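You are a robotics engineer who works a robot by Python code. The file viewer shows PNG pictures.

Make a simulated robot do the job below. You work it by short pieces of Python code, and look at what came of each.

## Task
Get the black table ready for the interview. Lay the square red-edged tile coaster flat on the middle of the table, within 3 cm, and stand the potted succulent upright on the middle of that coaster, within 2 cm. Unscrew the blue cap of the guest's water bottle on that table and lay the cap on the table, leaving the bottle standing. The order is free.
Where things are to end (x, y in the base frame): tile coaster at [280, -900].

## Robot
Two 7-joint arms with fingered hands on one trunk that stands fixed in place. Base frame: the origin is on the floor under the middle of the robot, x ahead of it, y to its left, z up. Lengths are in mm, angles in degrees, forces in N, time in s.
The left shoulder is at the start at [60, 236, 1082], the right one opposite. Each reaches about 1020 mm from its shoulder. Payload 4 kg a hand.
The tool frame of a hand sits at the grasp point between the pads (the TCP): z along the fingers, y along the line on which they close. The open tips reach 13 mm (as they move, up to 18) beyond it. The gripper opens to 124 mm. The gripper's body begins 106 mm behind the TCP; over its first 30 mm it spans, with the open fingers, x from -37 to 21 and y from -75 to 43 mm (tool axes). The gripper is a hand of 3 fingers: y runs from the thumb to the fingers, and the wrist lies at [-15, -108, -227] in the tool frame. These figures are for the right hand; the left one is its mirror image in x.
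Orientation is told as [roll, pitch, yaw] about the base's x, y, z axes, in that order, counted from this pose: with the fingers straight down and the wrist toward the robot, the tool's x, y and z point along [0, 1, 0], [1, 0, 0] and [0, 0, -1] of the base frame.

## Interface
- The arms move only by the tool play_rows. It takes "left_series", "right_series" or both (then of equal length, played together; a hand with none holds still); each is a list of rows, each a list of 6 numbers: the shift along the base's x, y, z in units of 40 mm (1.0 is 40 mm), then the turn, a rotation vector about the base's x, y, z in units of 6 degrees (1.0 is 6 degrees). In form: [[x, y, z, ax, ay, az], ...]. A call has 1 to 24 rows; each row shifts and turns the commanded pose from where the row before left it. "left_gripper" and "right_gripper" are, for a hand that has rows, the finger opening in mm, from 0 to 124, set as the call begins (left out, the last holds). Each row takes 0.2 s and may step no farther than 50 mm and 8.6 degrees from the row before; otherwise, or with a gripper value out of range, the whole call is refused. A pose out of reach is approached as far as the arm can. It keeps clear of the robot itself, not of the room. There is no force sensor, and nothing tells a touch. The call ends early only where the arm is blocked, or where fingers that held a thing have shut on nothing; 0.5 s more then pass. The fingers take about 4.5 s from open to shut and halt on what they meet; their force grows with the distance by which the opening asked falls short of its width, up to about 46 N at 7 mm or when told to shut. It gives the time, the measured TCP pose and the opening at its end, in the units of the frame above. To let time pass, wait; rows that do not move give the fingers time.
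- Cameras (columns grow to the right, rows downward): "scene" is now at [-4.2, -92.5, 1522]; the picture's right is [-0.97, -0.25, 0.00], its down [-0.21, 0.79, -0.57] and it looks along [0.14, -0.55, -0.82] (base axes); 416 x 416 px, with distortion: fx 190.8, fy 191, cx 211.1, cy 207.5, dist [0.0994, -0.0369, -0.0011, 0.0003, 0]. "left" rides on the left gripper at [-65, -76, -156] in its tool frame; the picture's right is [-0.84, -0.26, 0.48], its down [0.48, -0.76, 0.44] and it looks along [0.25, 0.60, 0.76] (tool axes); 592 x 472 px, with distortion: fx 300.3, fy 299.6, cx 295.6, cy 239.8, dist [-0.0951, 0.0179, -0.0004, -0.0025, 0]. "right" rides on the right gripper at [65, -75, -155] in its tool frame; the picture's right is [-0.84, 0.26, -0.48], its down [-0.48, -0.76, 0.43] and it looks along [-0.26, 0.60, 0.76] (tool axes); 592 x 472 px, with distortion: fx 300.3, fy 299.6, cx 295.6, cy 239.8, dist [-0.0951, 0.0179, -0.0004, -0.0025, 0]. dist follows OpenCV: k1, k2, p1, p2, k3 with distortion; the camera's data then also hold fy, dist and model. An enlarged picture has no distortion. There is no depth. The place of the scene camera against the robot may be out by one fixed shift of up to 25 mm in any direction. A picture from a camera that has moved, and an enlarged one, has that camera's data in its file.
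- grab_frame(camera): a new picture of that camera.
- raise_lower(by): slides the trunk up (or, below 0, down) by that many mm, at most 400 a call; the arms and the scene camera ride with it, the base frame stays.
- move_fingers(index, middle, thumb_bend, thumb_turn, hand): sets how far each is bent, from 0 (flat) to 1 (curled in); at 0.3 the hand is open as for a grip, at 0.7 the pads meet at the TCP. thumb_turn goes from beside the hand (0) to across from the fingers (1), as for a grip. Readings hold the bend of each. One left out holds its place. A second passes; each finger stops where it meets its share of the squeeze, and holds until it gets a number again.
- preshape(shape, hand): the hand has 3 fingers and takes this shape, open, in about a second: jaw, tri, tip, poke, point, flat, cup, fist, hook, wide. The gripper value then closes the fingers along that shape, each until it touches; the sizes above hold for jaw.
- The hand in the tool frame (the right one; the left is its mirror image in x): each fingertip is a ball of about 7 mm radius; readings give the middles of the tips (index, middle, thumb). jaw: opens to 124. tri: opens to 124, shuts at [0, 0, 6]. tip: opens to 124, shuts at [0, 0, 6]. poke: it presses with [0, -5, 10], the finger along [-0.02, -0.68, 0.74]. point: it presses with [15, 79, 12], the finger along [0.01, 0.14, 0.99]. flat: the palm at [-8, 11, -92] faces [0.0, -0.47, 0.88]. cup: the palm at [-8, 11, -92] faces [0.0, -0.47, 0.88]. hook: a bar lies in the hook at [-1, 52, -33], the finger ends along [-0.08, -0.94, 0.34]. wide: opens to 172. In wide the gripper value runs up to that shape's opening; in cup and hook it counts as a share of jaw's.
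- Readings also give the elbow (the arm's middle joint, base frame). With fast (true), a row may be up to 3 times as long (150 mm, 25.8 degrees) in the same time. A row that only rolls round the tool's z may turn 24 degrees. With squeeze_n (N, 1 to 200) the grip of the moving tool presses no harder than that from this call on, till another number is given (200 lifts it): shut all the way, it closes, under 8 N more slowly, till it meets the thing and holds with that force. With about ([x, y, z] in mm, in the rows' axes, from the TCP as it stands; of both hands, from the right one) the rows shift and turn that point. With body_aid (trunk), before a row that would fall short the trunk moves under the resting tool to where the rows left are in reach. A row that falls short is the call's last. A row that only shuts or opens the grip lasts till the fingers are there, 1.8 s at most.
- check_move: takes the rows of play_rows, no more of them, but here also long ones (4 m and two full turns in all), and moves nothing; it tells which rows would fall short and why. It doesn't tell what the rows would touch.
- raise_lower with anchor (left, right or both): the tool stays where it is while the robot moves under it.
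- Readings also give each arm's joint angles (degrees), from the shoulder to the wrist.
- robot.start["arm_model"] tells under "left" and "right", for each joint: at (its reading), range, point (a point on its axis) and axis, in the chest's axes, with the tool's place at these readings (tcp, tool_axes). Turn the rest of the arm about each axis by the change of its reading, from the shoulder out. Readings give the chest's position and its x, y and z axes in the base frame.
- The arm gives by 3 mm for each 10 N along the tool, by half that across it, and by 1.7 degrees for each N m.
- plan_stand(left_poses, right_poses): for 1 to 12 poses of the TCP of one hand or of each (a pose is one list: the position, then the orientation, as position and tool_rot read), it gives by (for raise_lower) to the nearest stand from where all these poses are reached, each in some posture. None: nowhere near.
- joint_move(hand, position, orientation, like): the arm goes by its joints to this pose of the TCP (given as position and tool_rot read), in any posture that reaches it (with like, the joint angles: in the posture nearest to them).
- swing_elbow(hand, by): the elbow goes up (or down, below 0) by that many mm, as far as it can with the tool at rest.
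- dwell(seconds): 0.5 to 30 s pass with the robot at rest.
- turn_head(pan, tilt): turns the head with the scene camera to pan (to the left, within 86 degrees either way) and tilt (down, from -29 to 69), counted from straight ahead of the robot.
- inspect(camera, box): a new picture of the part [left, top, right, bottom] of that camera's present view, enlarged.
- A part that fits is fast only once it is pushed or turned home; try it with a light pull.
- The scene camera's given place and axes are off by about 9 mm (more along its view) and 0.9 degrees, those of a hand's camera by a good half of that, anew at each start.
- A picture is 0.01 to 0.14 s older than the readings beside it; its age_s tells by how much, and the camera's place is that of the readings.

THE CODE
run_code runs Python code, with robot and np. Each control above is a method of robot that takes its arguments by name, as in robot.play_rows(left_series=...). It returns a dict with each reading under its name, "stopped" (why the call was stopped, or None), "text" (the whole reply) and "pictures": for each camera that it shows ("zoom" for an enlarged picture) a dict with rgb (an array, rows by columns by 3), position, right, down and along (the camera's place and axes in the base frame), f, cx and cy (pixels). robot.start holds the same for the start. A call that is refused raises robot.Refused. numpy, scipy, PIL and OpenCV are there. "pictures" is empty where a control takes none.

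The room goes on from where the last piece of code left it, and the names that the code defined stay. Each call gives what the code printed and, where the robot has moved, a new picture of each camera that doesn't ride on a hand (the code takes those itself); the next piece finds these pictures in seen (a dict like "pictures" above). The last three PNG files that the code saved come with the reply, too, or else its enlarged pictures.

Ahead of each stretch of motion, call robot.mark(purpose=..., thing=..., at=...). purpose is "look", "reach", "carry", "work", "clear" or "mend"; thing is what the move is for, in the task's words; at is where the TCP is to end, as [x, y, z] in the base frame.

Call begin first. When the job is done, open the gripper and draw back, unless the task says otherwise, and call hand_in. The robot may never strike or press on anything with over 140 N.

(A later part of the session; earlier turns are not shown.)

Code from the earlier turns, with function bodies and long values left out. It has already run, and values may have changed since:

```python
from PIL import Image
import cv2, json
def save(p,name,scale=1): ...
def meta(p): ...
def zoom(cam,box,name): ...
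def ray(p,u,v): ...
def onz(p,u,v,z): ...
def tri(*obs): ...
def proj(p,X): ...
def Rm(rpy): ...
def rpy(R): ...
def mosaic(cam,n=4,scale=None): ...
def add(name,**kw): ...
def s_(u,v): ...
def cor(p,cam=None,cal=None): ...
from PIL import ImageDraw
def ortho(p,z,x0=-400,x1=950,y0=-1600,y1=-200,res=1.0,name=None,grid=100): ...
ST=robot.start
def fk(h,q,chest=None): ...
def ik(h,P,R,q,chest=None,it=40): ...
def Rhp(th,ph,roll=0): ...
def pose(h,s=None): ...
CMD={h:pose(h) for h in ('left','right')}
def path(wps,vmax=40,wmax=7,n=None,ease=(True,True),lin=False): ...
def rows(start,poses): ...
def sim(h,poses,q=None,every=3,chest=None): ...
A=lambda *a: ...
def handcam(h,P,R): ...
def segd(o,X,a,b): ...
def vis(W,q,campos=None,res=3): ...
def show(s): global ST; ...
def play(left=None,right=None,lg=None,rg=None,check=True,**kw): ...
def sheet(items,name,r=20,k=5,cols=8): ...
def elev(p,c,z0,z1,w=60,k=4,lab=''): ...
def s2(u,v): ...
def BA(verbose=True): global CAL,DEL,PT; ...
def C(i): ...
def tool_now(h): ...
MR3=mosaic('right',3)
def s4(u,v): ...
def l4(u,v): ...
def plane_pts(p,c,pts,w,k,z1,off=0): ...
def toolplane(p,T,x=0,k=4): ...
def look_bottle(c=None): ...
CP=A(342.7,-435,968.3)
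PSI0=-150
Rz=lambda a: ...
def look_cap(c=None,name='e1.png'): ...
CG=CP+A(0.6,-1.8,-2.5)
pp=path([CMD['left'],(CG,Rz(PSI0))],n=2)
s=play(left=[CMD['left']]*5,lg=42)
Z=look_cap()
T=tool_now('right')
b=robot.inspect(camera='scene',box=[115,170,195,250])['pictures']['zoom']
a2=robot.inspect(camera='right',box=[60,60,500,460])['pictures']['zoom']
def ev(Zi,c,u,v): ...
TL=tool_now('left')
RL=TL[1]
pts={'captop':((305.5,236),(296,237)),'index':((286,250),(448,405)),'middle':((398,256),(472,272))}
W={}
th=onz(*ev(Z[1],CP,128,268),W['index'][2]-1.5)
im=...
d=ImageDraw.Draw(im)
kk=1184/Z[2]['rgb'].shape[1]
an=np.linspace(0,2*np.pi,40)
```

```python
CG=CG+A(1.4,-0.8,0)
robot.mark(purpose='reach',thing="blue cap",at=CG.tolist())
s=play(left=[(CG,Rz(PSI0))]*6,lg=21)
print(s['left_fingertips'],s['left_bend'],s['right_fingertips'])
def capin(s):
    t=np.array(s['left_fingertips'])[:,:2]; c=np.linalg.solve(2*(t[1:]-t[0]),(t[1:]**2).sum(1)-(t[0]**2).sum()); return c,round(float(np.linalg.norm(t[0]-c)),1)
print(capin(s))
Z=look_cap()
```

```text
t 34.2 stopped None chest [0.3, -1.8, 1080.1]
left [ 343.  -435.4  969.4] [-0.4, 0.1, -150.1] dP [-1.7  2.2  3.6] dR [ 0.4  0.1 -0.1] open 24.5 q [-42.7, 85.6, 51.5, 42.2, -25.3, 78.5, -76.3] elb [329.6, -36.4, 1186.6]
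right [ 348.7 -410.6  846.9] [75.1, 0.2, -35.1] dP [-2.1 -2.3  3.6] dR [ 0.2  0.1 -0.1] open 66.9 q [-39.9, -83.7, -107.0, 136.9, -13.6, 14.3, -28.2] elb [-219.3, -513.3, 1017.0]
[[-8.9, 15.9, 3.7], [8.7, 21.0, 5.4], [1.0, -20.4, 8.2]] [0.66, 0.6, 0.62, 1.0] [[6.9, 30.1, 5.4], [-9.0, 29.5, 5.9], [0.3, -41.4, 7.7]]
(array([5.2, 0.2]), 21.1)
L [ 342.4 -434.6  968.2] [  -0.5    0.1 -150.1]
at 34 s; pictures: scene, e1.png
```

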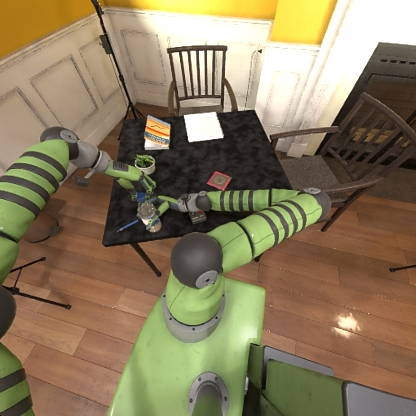

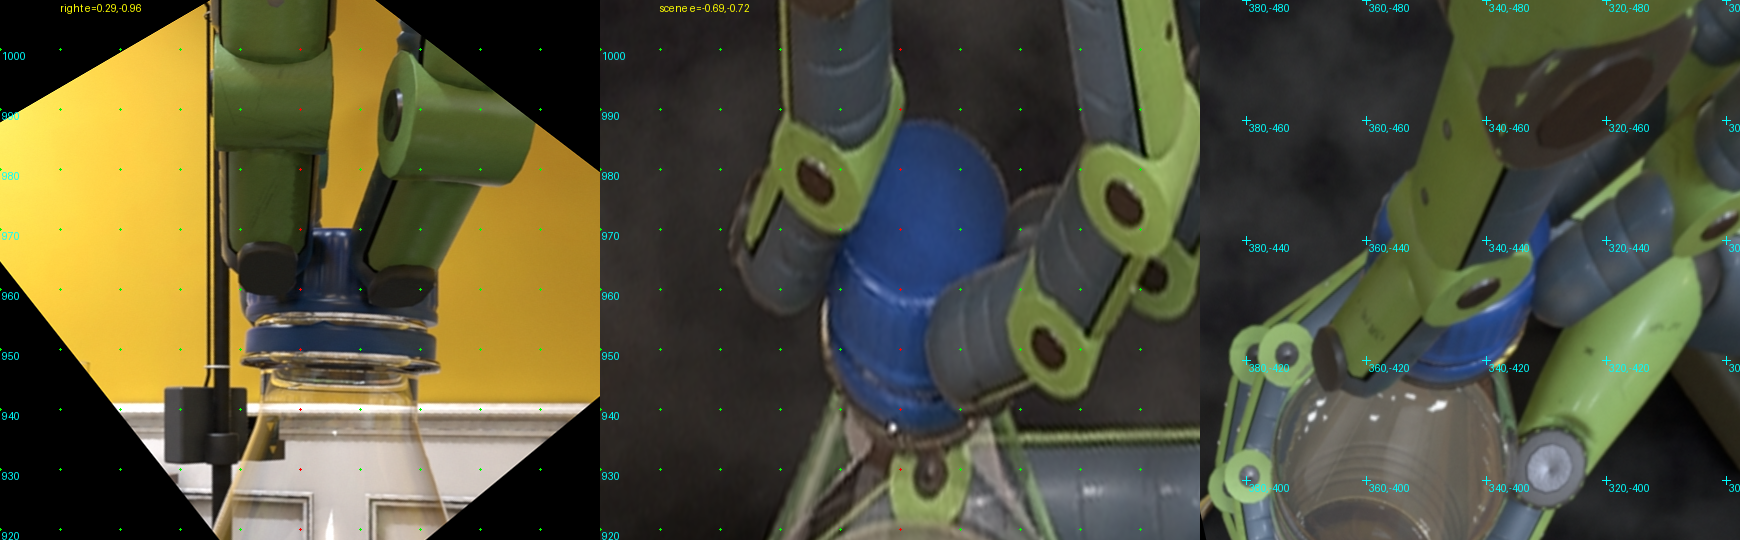

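```python
GAPS=[]
def gap(lab=''):
    g=robot.grab_frame(camera='right')['pictures']['right']; u,v=proj(cor(g,'right'),CP+A(0,-2,-9))[0]; hw=62
    z=robot.inspect(camera='right',box=[int(u-hw),int(v-hw),int(u+hw),int(v+hw)])['pictures']['zoom']; z['cam']='right'
    z2=robot.inspect(camera='right',box=[280,280,460,440])['pictures']['zoom']; z2['cam']='right'
    GAPS.append(np.vstack([elev(cor(z),CP,938,982,w=30,k=10,lab=lab)[:,:600],elev(cor(z2),CP,760,820,w=50,k=6)[:,:600]]))
    Image.fromarray(np.hstack(GAPS[-3:])).save('gap.png')
gap('start')
def stroke(c,a0,a1,off=2.5,pitch=2.7,step=8.4,ramp=0,ease=(True,True)):
    n=1
    def prof(n):
        w=np.ones(n)
        if ease[0]: w[0]=.5
        if ease[1]: w[-1]=.5
        return w
    while prof(n).sum()*step<abs(a1-a0): n+=1
    w=prof(n); an=a0+(a1-a0)*np.cumsum(w)/w.sum()
    return [(c-Rz(a)@A(off*(min(1,(i+1)/ramp) if ramp else 1),0,0)+A(0,0,pitch*(a-a0)/360),Rz(a)) for i,a in enumerate(an)]
robot.mark(purpose='work',thing="blue cap",at=CG.tolist())
s=play(left=stroke(CG,-150,-90,ramp=3))
print(s['left_fingertips'],s['left_bend'],s['right_fingertips'],capin(s))
Z=look_cap(); gap('60')
```

```text
t 36.6 stopped None chest [0.4, -1.6, 1080.2]
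left [ 336.4 -435.   968.8] [-0.4, 0.1, -90.5] dP [-5.8  2.6  2.5] dR [ 0.1  0.4 -0.5] open 17.9 q [-46.4, 63.2, 26.9, 78.7, -29.2, 29.5, -9.7] elb [305.1, 21.3, 1317.2]
right [ 350.2 -406.4  848. ] [74.5, 0.4, -34.3] dP [-0.6  1.9  4.7] dR [-0.2  0.6  0.7] open 67.2 q [-40.8, -82.7, -107.2, 137.1, -13.5, 13.9, -27.9] elb [-216.0, -519.7, 1020.6]
[[-7.3, 13.3, 4.8], [7.9, 16.8, 6.1], [-0.5, -17.3, 7.7]] [0.66, 0.63, 0.64, 1.0] [[6.6, 31.4, 4.9], [-8.2, 31.4, 7.0], [1.8, -38.4, 9.5]] (array([ 3.8, -0.3]), 17.6)
L [ 335.5 -436.8  966.8] [ -0.6   0.1 -90.6]
at 37 s; pictures: scene, e1.png, gap.png
```

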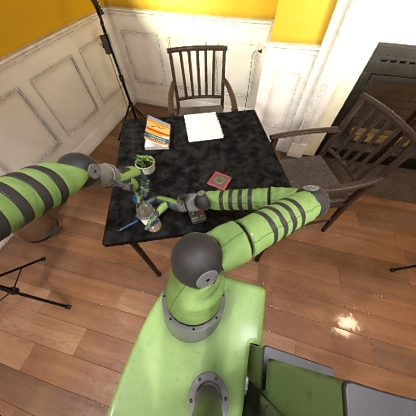

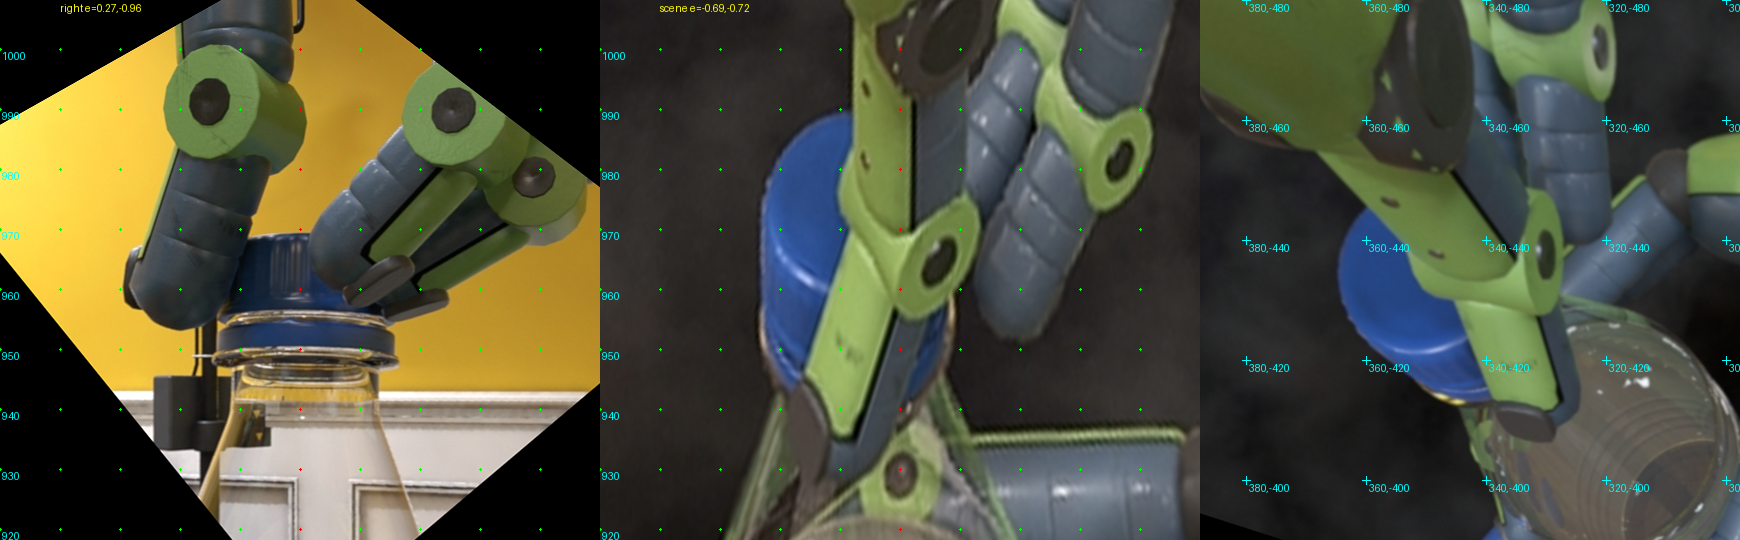

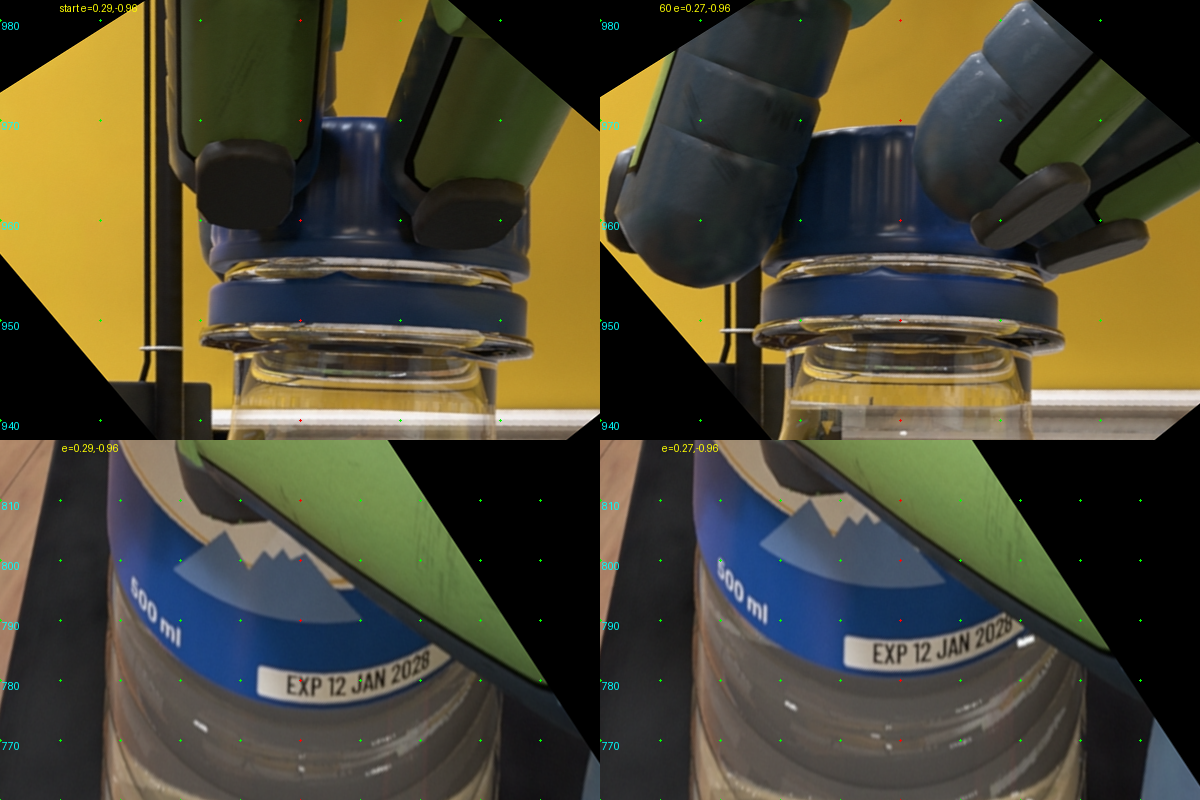

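```python
robot.mark(purpose='mend',thing="blue cap",at=CG.tolist())
s=play(left=path([CMD['left'],(CG+A(3,0,0),Rz(-90))],n=5),lg=42)
print(s['left_fingertips'],s['left_bend'],s['right_fingertips'])
Z=look_cap(); gap('open')
def look_b():
    T=tool_now('right'); print('R',T[0],rpy(T[1]))
    b=robot.inspect(camera='scene',box=[115,170,195,250])['pictures']['zoom'];a2=robot.inspect(camera='right',box=[60,60,500,460])['pictures']['zoom']
    Image.fromarray(np.hstack([elev(cor(m,cm),CP,680,1010,w=70,k=3) for m,cm in ((b,'scene'),(a2,'right'))])).save('e2.png')
look_b()
```

```text
t 38.8 stopped None chest [0.1, -1.6, 1080.2]
left [ 346.2 -434.2  968.1] [-0.5, 0.2, -90.0] dP [-1.5  3.4  2.3] dR [0.2 0.5 0. ] open 42.1 q [-45.9, 63.5, 26.8, 78.0, -29.3, 29.8, -10.1] elb [306.7, 25.2, 1312.2]
right [ 348.8 -407.6  846.5] [74.7, 0.1, -35.1] dP [-2.   0.7  3.2] dR [-0.2  0.3 -0.1] open 67.2 q [-39.9, -83.4, -107.2, 137.3, -13.7, 13.8, -28.2] elb [-219.2, -510.1, 1019.3]
[[-7.8, 27.3, 4.7], [9.6, 28.2, 4.8], [-0.3, -28.5, 6.3]] [0.57, 0.56, 0.56, 1.0] [[6.9, 29.7, 5.0], [-8.2, 31.4, 7.0], [-1.9, -39.9, 8.0]]
L [ 345.5 -435.9  966.7] [ -0.4   0.1 -90. ]
R [ 349.5 -405.3  848. ] [ 74.8   0.3 -35. ]
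at 39 s; pictures: scene, e1.png, gap.png, e2.png
```

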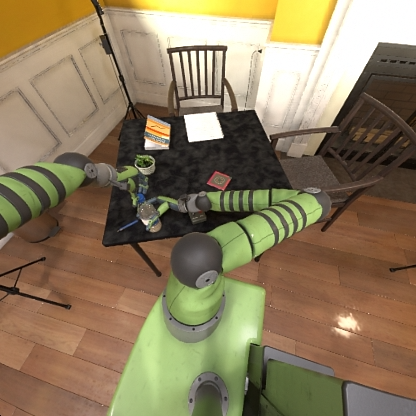

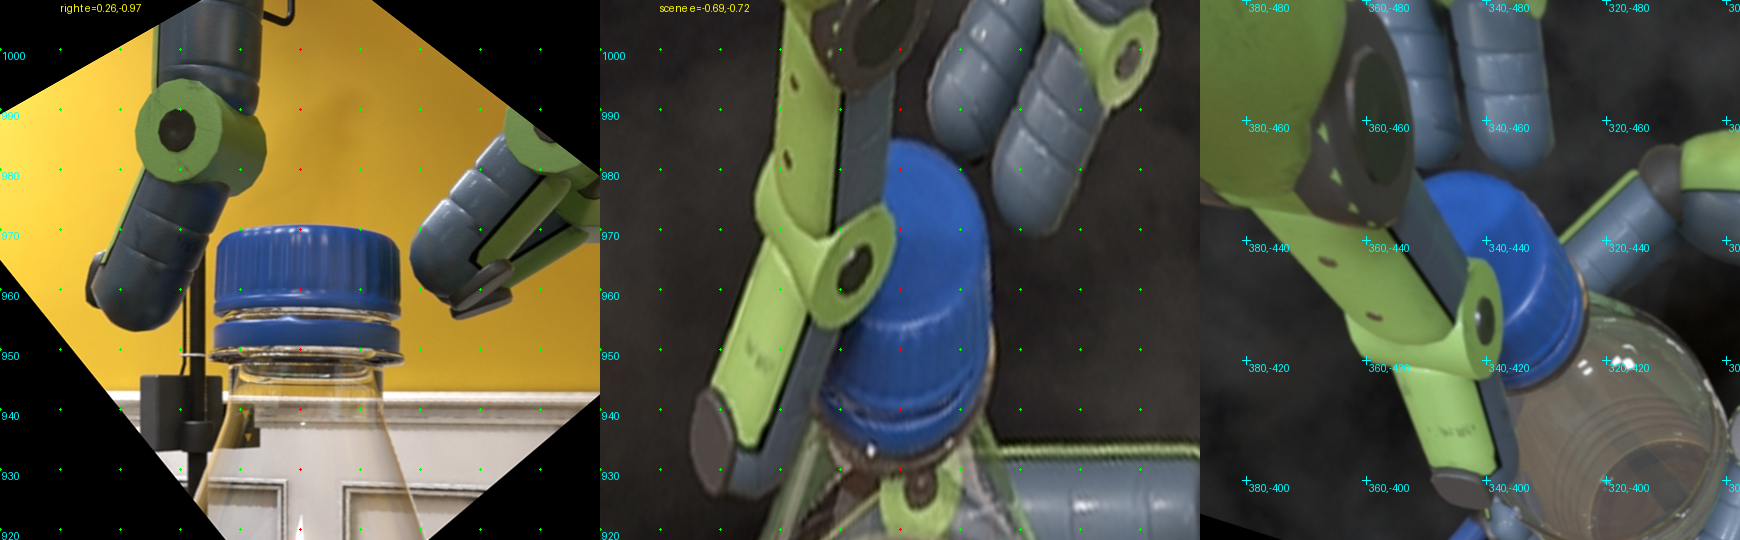

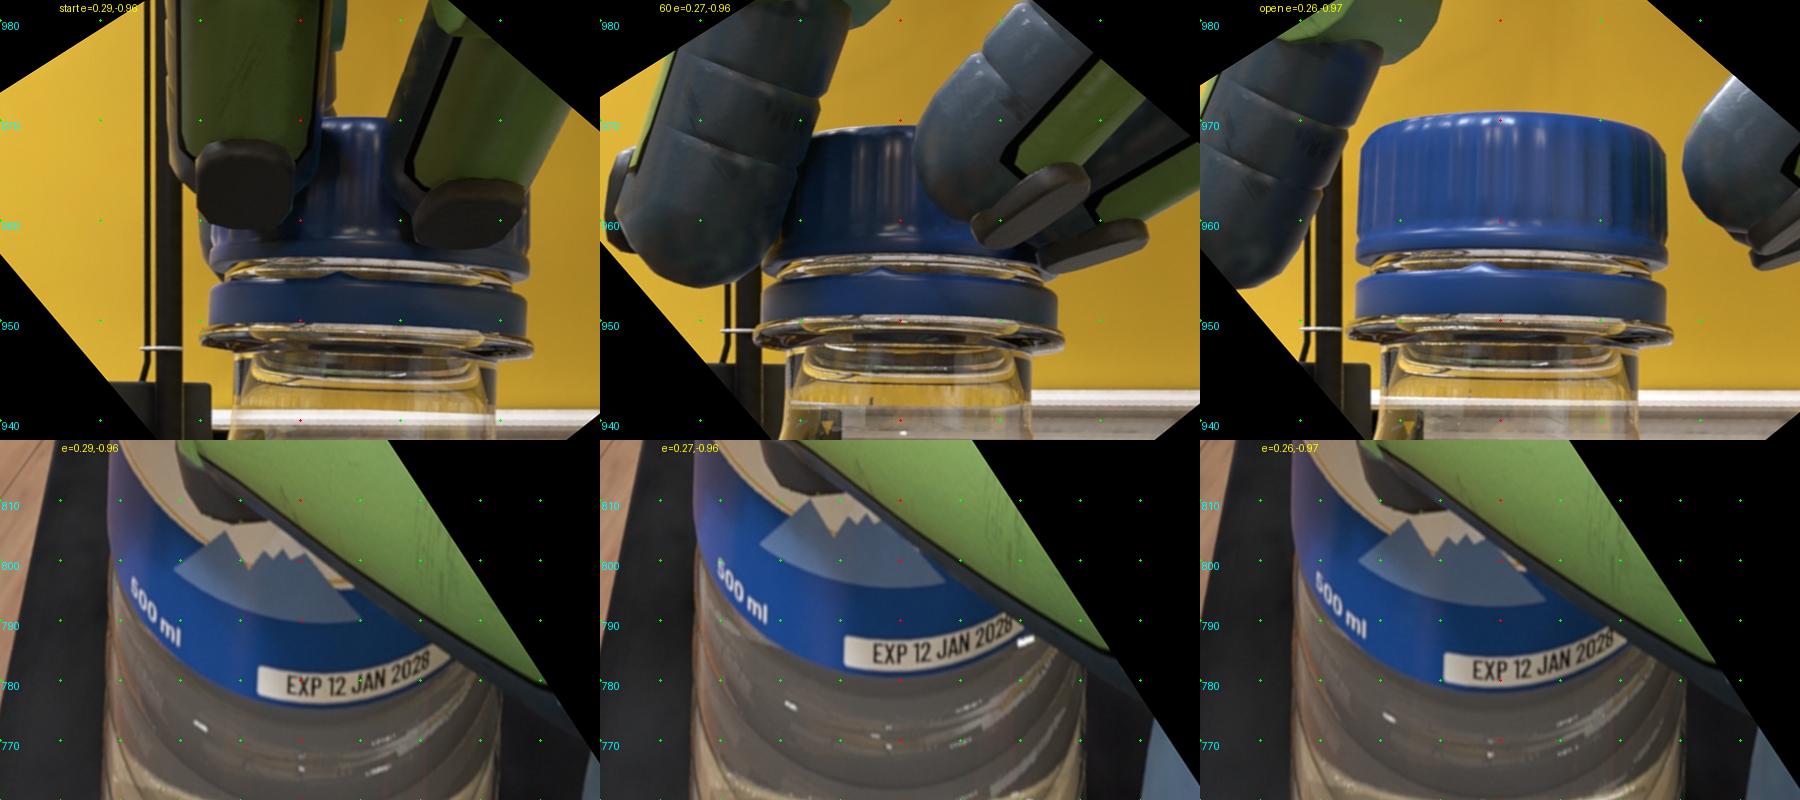

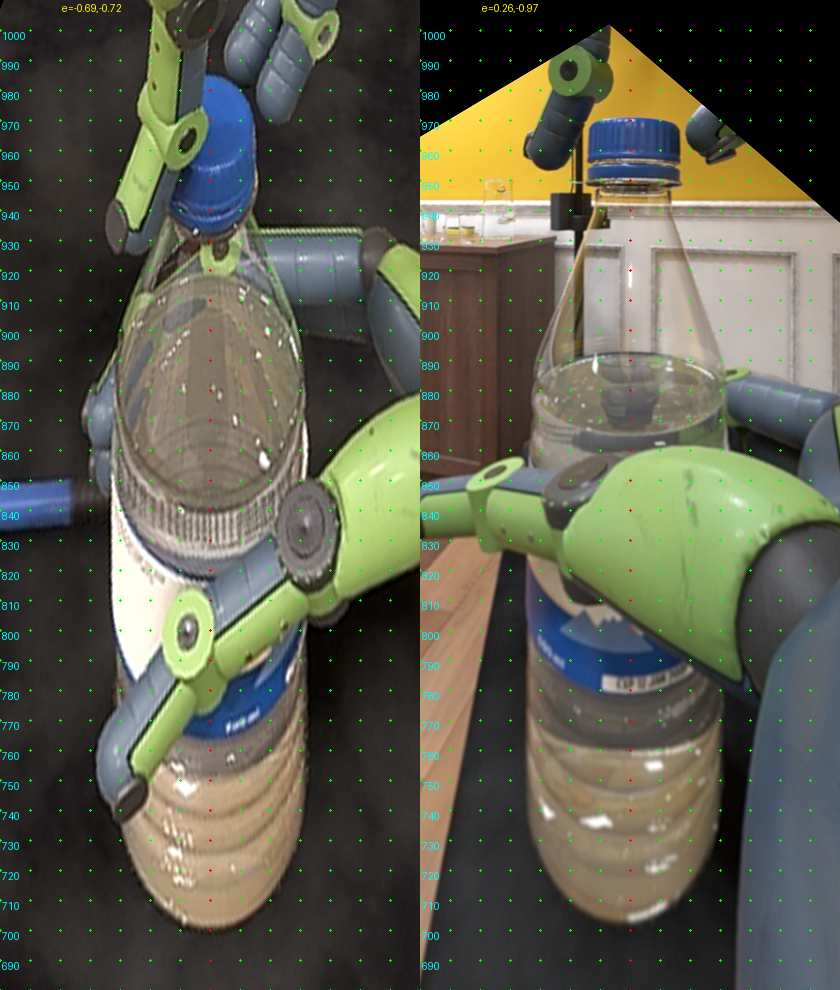

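```python
g=robot.inspect(camera='right',box=[60,60,500,460])['pictures']['zoom']
ims=[elev(cor(MR3),PT['cap'],940,978,w=20,k=15,lab='R3')]
ims.append(elev(cor(a2,'right'),(343.5,-435.2),940,978,w=20,k=15,lab='t32'))
ims.append(elev(cor(g,'right'),(343.7,-435.8),940,978,w=20,k=15,lab='now'))
Image.fromarray(np.hstack(ims)).save('e1.png')
import matplotlib; matplotlib.use('Agg'); import matplotlib.pyplot as plt
plt.figure(figsize=(14,6))
for G,cx,wd,l in ((GAPS[0],369,317,'start'),(GAPS[1],309,296,'60'),(GAPS[2],311,310,'open')):
    pr=G[90:360,cx-5:cx+12].astype(float).mean(1); y=(pr[:,2]-pr[:,0])/(pr.sum(1)+1)
    zc=[i+90+y[i]/(y[i]-y[i+1]) for i in range(len(y)-1) if y[i]*y[i+1]<0]; print(l,np.round(zc,1),np.round((np.array(zc)-zc[0])/wd*31,2).tolist())
```

```text
Traceback (most recent call last):
  File "code33", line 7, in <module>
    import matplotlib; matplotlib.use('Agg'); import matplotlib.pyplot as plt
    ^^^^^^^^^^^^^^^^^
ModuleNotFoundError: No module named 'matplotlib'
at 39 s; pictures: e1.png
```

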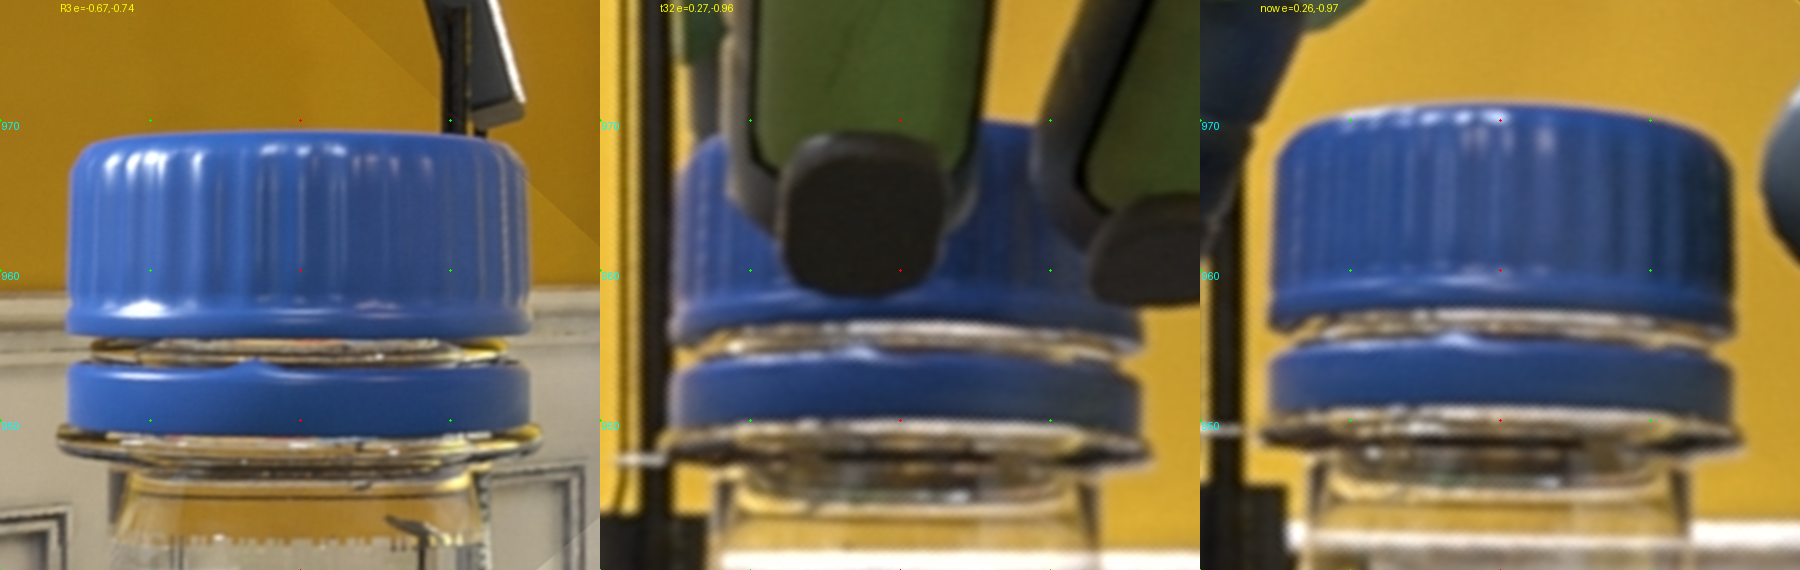

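```python
def gapmeas(G):
    G=G[:440].astype(float); y=(G[...,2]-G[...,0])/(G.sum(2)+1)-0.12
    return y
for G,cx,row,l in ((GAPS[0],369,310,'start'),(GAPS[1],309,305,'60'),(GAPS[2],311,300,'open')):
    y=gapmeas(G); h=y[row-3:row+4].mean(0); i0=cx; i1=cx
    while h[i0]>0: i0-=1
    while h[i1]>0: i1+=1
    v=y[:,cx-6:cx+7].mean(1); zc=[i+v[i]/(v[i]-v[i+1]) for i in range(90,345) if v[i]*v[i+1]<0]
    print(l,i0,i1,np.round(zc,1),np.round((np.array(zc)-zc[0])/(zc[1]-zc[0])*13,2).tolist())
```

```text
start 227 467 [117.5 123.2 130.5 226.7 245.5 256.8 279.5 283.5 286.6 323. ] [0.0, 13.0, 29.43, 247.47, 290.07, 315.75, 367.25, 376.33, 383.41, 465.91]
60 198 398 [126.1 132.6 136.2 145.3 152.5 162.  174.5 225.4 231.9 236.6 241.2 251.6
 272.7 278.1 279.1 313.6] [0.0, 13.0, 20.31, 38.47, 52.75, 71.72, 96.78, 198.36, 211.33, 220.74, 229.86, 250.77, 292.84, 303.61, 305.71, 374.41]
open 163 433 [111.5 119.7 121.4 248.1 268.5 312.8] [0.0, 13.0, 15.73, 218.16, 250.76, 321.5]
at 39 s; pictures: none, as the robot has not moved
```

```python
def lv(Zi,c,u,v):
    p=cor(Zi); P=A(c[0]+45-(u-1200)/6,c[1]-45+v/6,c[2]); return (p,*proj(p,P)[0])
TL=tool_now('left'); RL=TL[1]
pts={'captop':((308,234),(305,235),(1463,262)),'index':((449,257),(430,200),(1518,132)),'middle':(None,(365,112),(1424,130)),'thumb':((138,290),(150,460),(1478,470))}
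for n,(a_,b_,c_) in pts.items():
    o=([ev(Z[0],CP,*a_)] if a_ else [])+[ev(Z[1],CP,*b_),lv(Z[2],CP,*c_)]
    X,e=tri(*o); W[n]=X; print(n,X,e,'tool',RL.T@(X-TL[0]))
def capview(lab='',zc=None):
    T=tool_now('left'); g=robot.grab_frame(camera='left')['pictures']['left']; u,v=proj(cor(g,'left'),T[0]+T[1]@A(0,0,5))[0]; hw=62
    z=robot.inspect(camera='left',box=[int(u-hw),int(v-hw),int(u+hw),int(v+hw)])['pictures']['zoom']; p=cor(z,'left'); k=8
    Xg,Yg=np.meshgrid(np.arange(35,-35,-1/k),np.arange(40,-40,-1/k)); P=T[0]+np.stack([Xg.ravel(),Yg.ravel(),np.full(Xg.size,5.)],1)@T[1].T
    uv=proj(p,P).astype(np.float32); im=Image.fromarray(cv2.remap(np.asarray(p['rgb']).astype(np.uint8),uv[:,0].reshape(Xg.shape),uv[:,1].reshape(Xg.shape),cv2.INTER_CUBIC)); d=ImageDraw.Draw(im)
    for x in range(-30,35,5):
        for y in range(-35,40,5):
            u,v=(35-x)*k,(40-y)*k; d.ellipse([u-1,v-1,u+1,v+1],fill='red' if x==0 or y==0 else 'white')
    d.ellipse([(35-15.4)*k,(40-15.4)*k,(35+15.4)*k,(40+15.4)*k],outline='yellow'); d.text((3,3),lab,fill='yellow')
    CV.append(np.asarray(im)); Image.fromarray(np.hstack(CV[-3:])).save('cv.png')
CV=[]; capview('open')
```

```text
captop [ 343. -436.  969.] [0.4, 0.7, 0.6] tool [-2.6  0.1 -2.3]
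index [ 335.9 -460.   963.3] [0.3, 1.4, 1.2] tool [-9.6 24.1  3.4]
middle [ 351.4 -459.4  965.5] [0.6, 0.6] tool [ 5.9 23.5  1. ]
thumb [ 343.9 -403.7  959.9] [1.6, 2.3, 0.8] tool [ -1.6 -32.2   6.8]
at 39 s; pictures: cv.png
```

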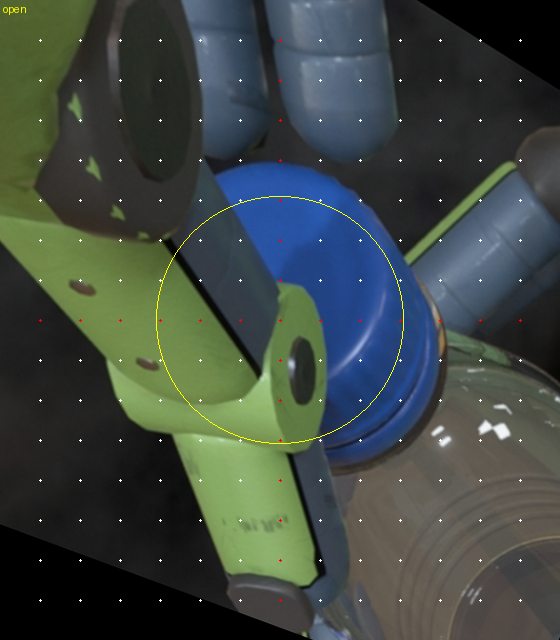

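```python
CG=CMD['left'][0]+A(0,-1.3,-2.2)
robot.mark(purpose='reach',thing="blue cap",at=CG.tolist())
s=play(left=[(CG,Rz(-90))]*3+[(CG+A(0,0,-1.5),Rz(-90))]*3,lg=21)
print(s['left_fingertips'],s['left_bend'],s['right_fingertips'],capin(s))
Z=look_cap(); capview('grip')
```

```text
t 40.7 stopped None chest [0.1, -1.0, 1080.3]
left [ 344.4 -436.5  967. ] [-0.5, 0.1, -90.0] dP [-3.3  2.4  4.9] dR [0.1 0.5 0. ] open 27.8 q [-46.0, 63.7, 26.8, 77.7, -29.3, 29.9, -10.2] elb [307.2, 22.5, 1311.6]
right [ 348.7 -409.1  846.6] [74.9, 0.0, -35.0] dP [-2.1 -0.8  3.3] dR [-0.1  0.1  0. ] open 67.2 q [-39.9, -83.7, -107.2, 137.0, -13.7, 14.1, -28.3] elb [-222.7, -516.4, 1014.8]
[[-8.5, 21.3, 5.3], [9.6, 21.0, 6.1], [1.0, -21.6, 8.0]] [0.61, 0.61, 0.61, 1.0] [[6.9, 29.7, 5.0], [-8.2, 31.4, 7.0], [-0.1, -40.5, 6.9]] (array([0.2, 0.7]), 22.3)
L [ 345.5 -438.1  965.8] [ -0.3   0.2 -90.1]
at 41 s; pictures: scene, e1.png, cv.png
```

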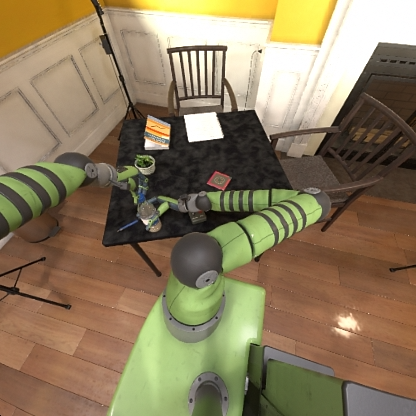

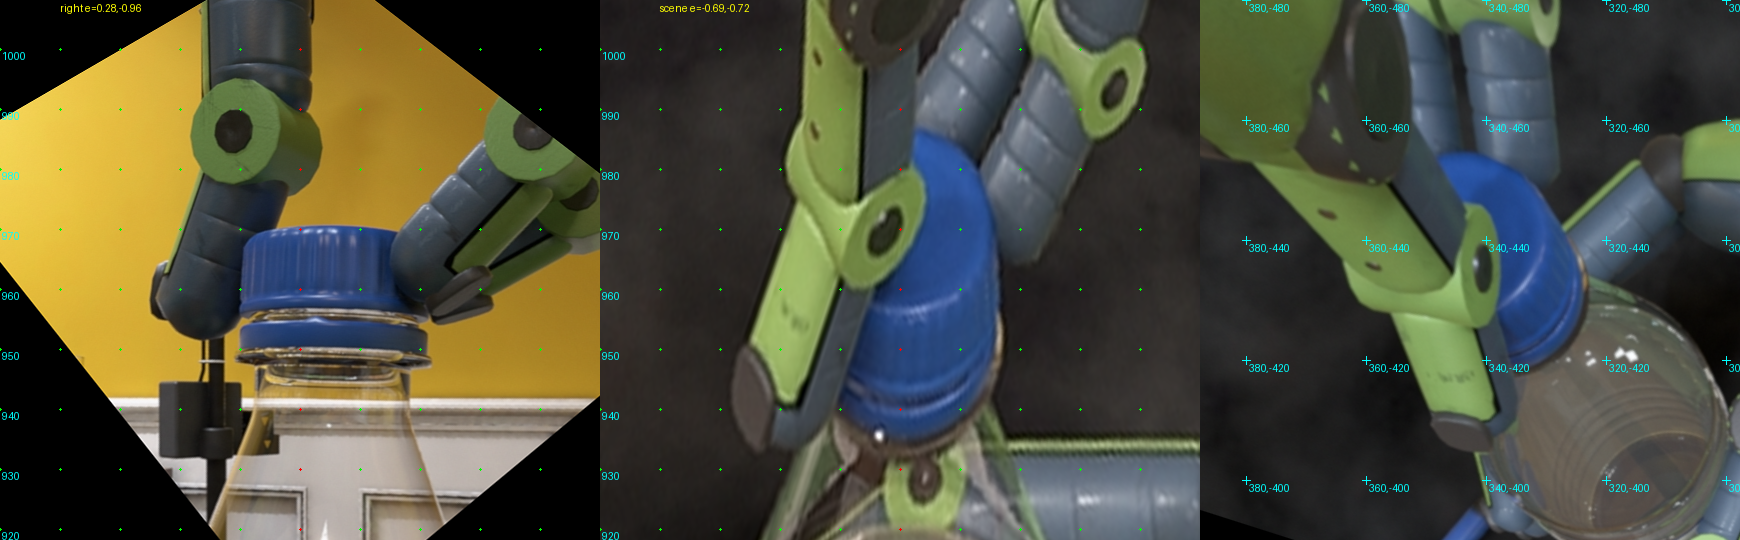

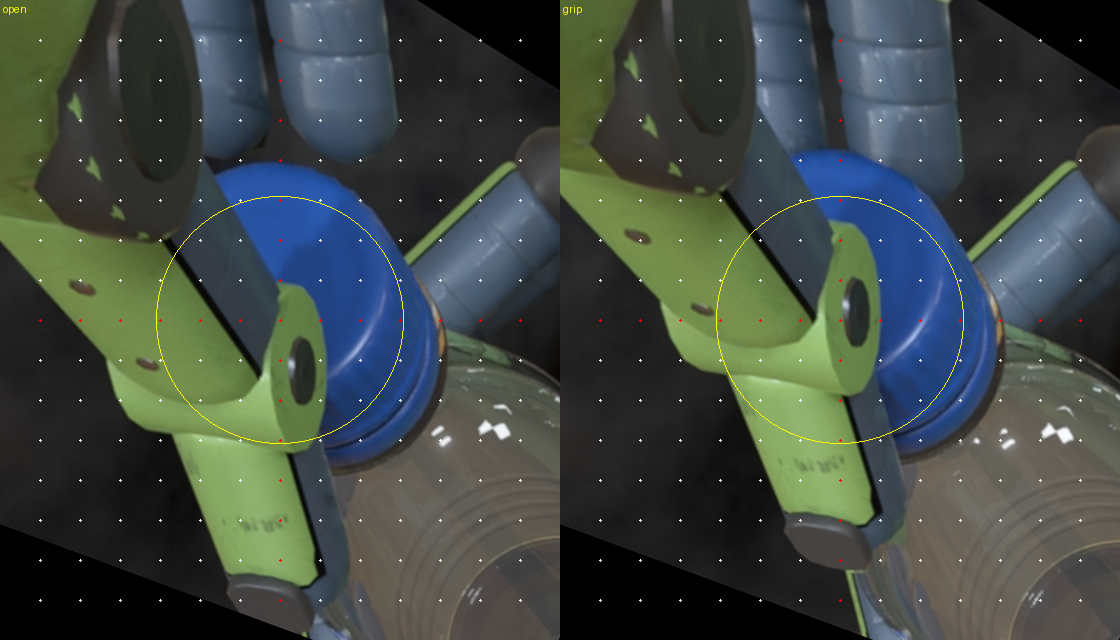

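```python
gap('grip')
CG=CMD['left'][0]+A(0,1,0)
robot.mark(purpose='work',thing="blue cap",at=CG.tolist())
s=play(left=stroke(CG,-90,-60,off=0,step=6))
print(s['left_fingertips'],s['left_bend'],s['right_fingertips'],capin(s))
Z=look_cap(); gap('30'); capview('30')
```

```text
t 42.7 stopped None chest [0.6, -1.6, 1080.9]
left [ 343.9 -436.1  967.1] [-0.1, 0.0, -61.0] dP [-3.8  1.8  4.8] dR [-0.   0.1 -1. ] open 24.0 q [-66.0, 58.4, 1.1, 82.8, -30.1, 22.7, 28.6] elb [204.2, -12.3, 1359.8]
right [ 348.7 -409.3  846.6] [74.7, 0.2, -34.1] dP [-2.1 -1.   3.3] dR [-0.1  0.3  0.9] open 67.2 q [-40.6, -83.0, -107.1, 136.4, -13.5, 15.0, -28.0] elb [-215.8, -515.1, 1019.7]
[[-12.9, 18.3, 3.7], [8.1, 22.5, 5.0], [4.2, -17.9, 7.4]] [0.62, 0.6, 0.62, 1.0] [[6.7, 30.4, 5.0], [-9.3, 29.4, 7.9], [0.1, -38.5, 8.0]] (array([1.1, 2.8]), 20.9)
L [ 346.9 -436.1  965.9] [ -0.2   0.2 -61.1]
at 43 s; pictures: scene, e1.png, gap.png, cv.png
```

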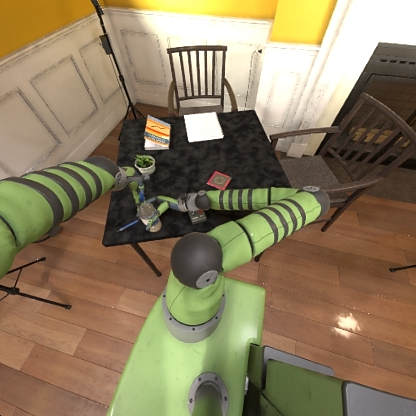

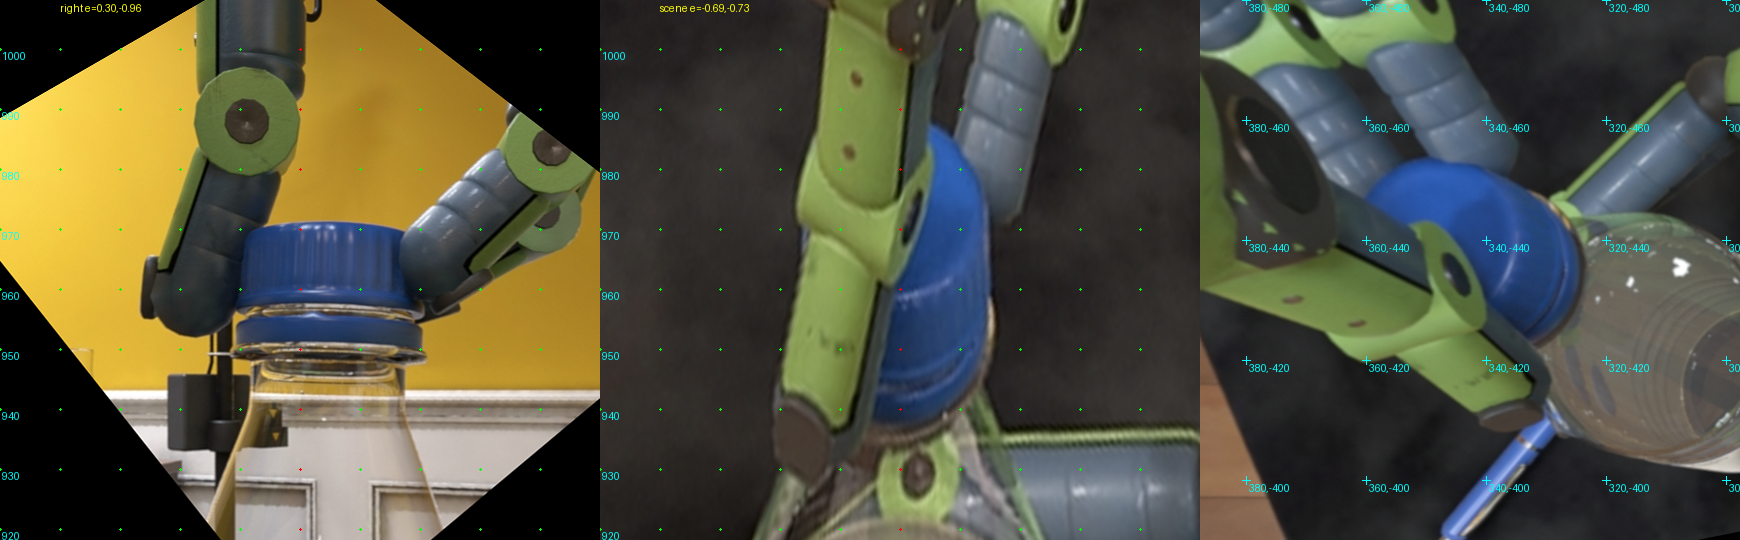

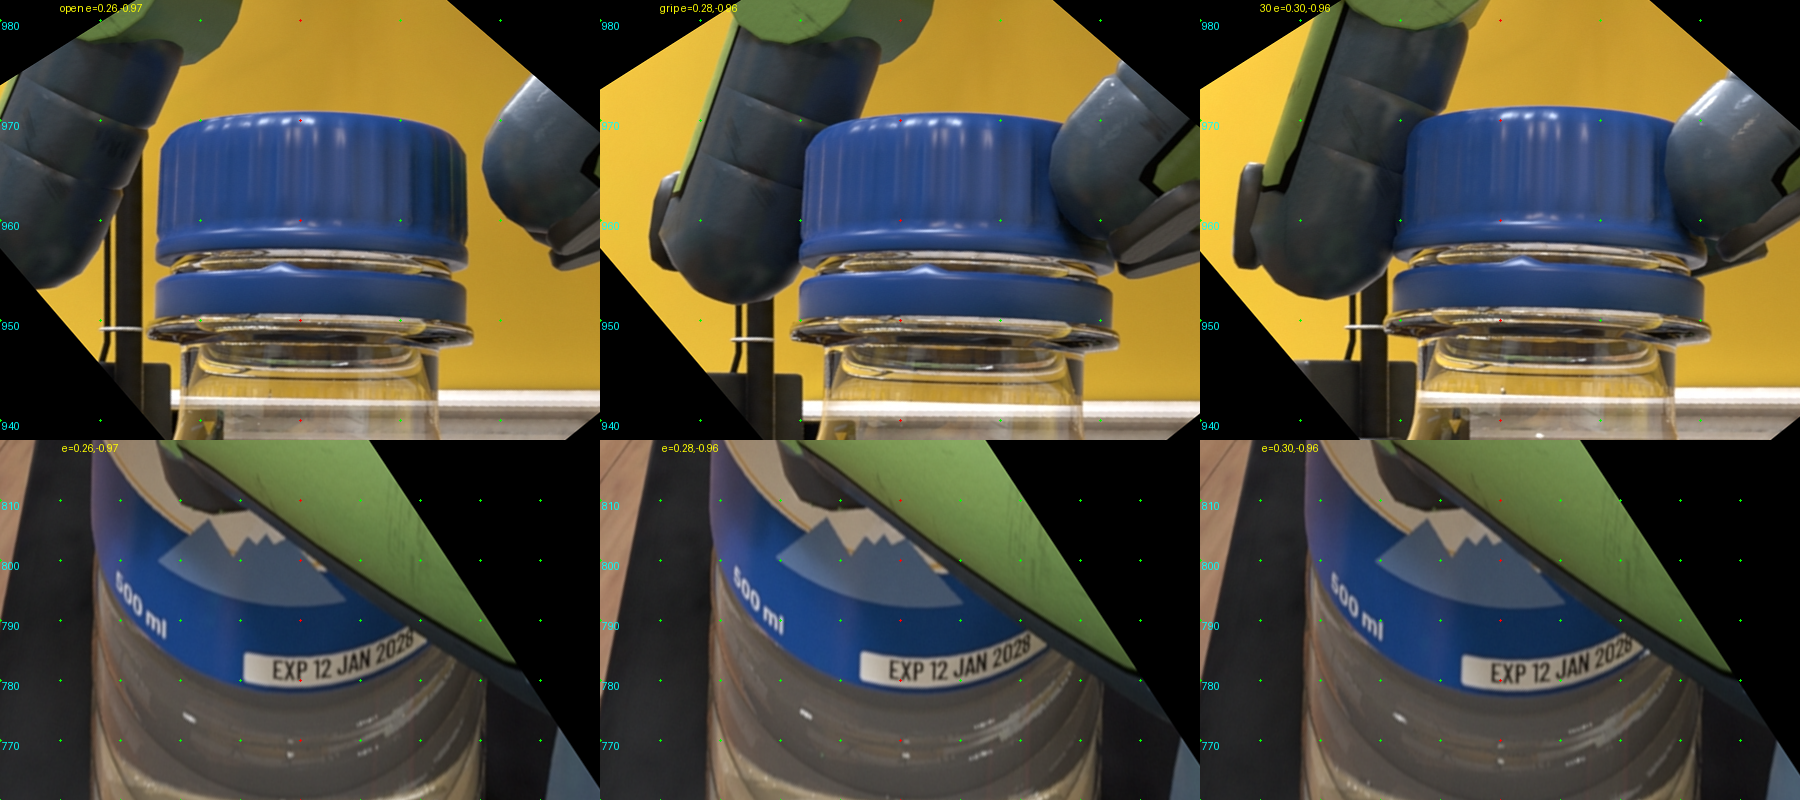

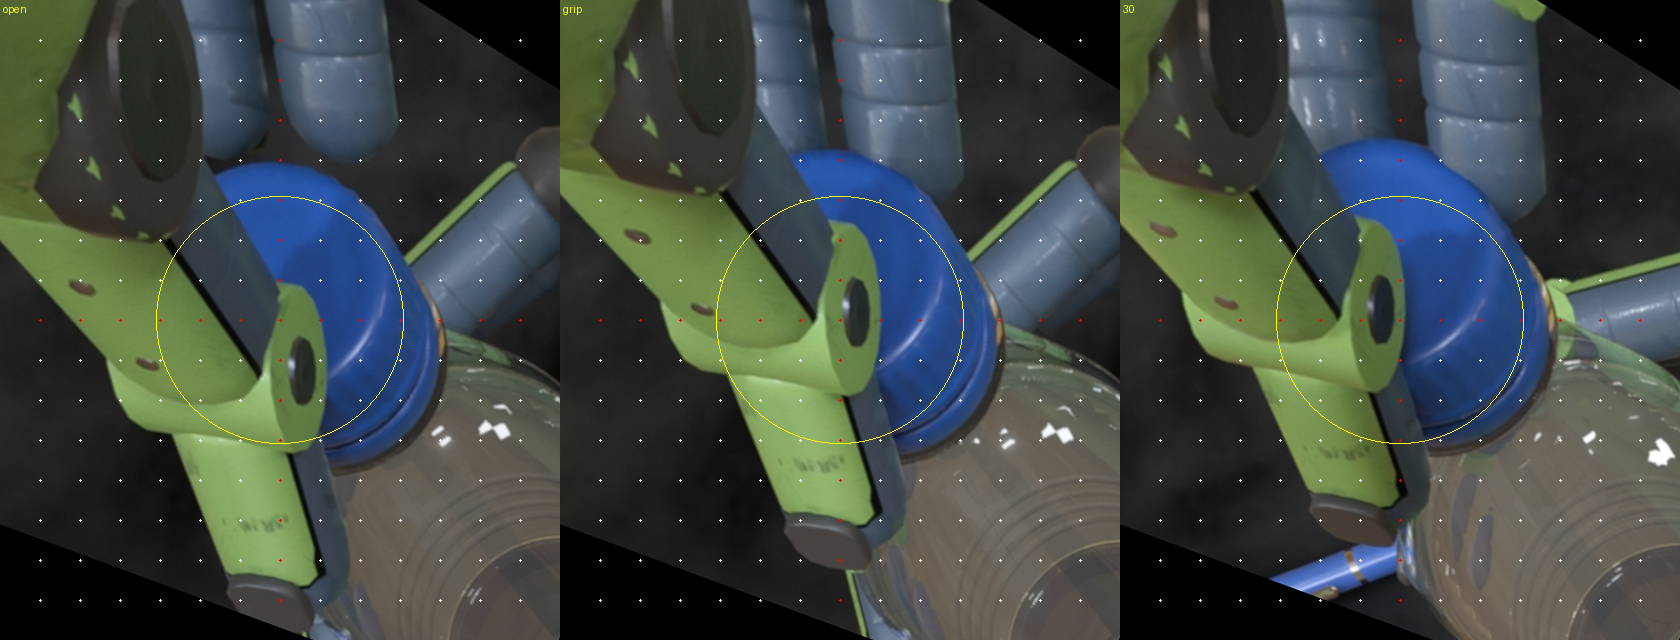

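```python
CG=CMD['left'][0]
robot.mark(purpose='work',thing="blue cap",at=CG.tolist())
s=play(left=[CMD['left']]*2+stroke(CG,-60,-42,off=0,step=6),lg=15)
print(s['left_fingertips'],s['left_bend'],s['right_fingertips'],capin(s))
Z=look_cap(); gap('48'); capview('48')
```

```text
t 44.6 stopped None chest [0.5, -1.7, 1080.9]
left [ 346.1 -436.   967.5] [-0.2, -0.1, -42.3] dP [-1.6  1.9  5. ] dR [-0.2  0.1 -0.3] open 21.6 q [-78.1, 60.1, -13.1, 81.8, -27.0, 26.6, 48.9] elb [142.9, -42.0, 1360.8]
right [ 348.2 -412.3  847.4] [74.9, 0.1, -35.1] dP [-2.6 -4.   4.1] dR [-0.   0.1 -0.1] open 67.1 q [-40.0, -83.6, -107.1, 136.7, -13.5, 14.4, -28.1] elb [-221.3, -511.2, 1012.4]
[[-6.1, 25.2, 4.7], [10.3, 12.6, 2.0], [-21.3, -13.1, 6.8]] [0.58, 0.68, 0.67, 0.89] [[8.3, 30.2, 4.1], [-9.3, 29.4, 7.9], [0.1, -38.5, 8.0]] (array([-9.2,  4.2]), 21.2)
L [ 348.  -434.   966.6] [ -0.2  -0.2 -42.4]
at 45 s; pictures: scene, e1.png, gap.png, cv.png
```

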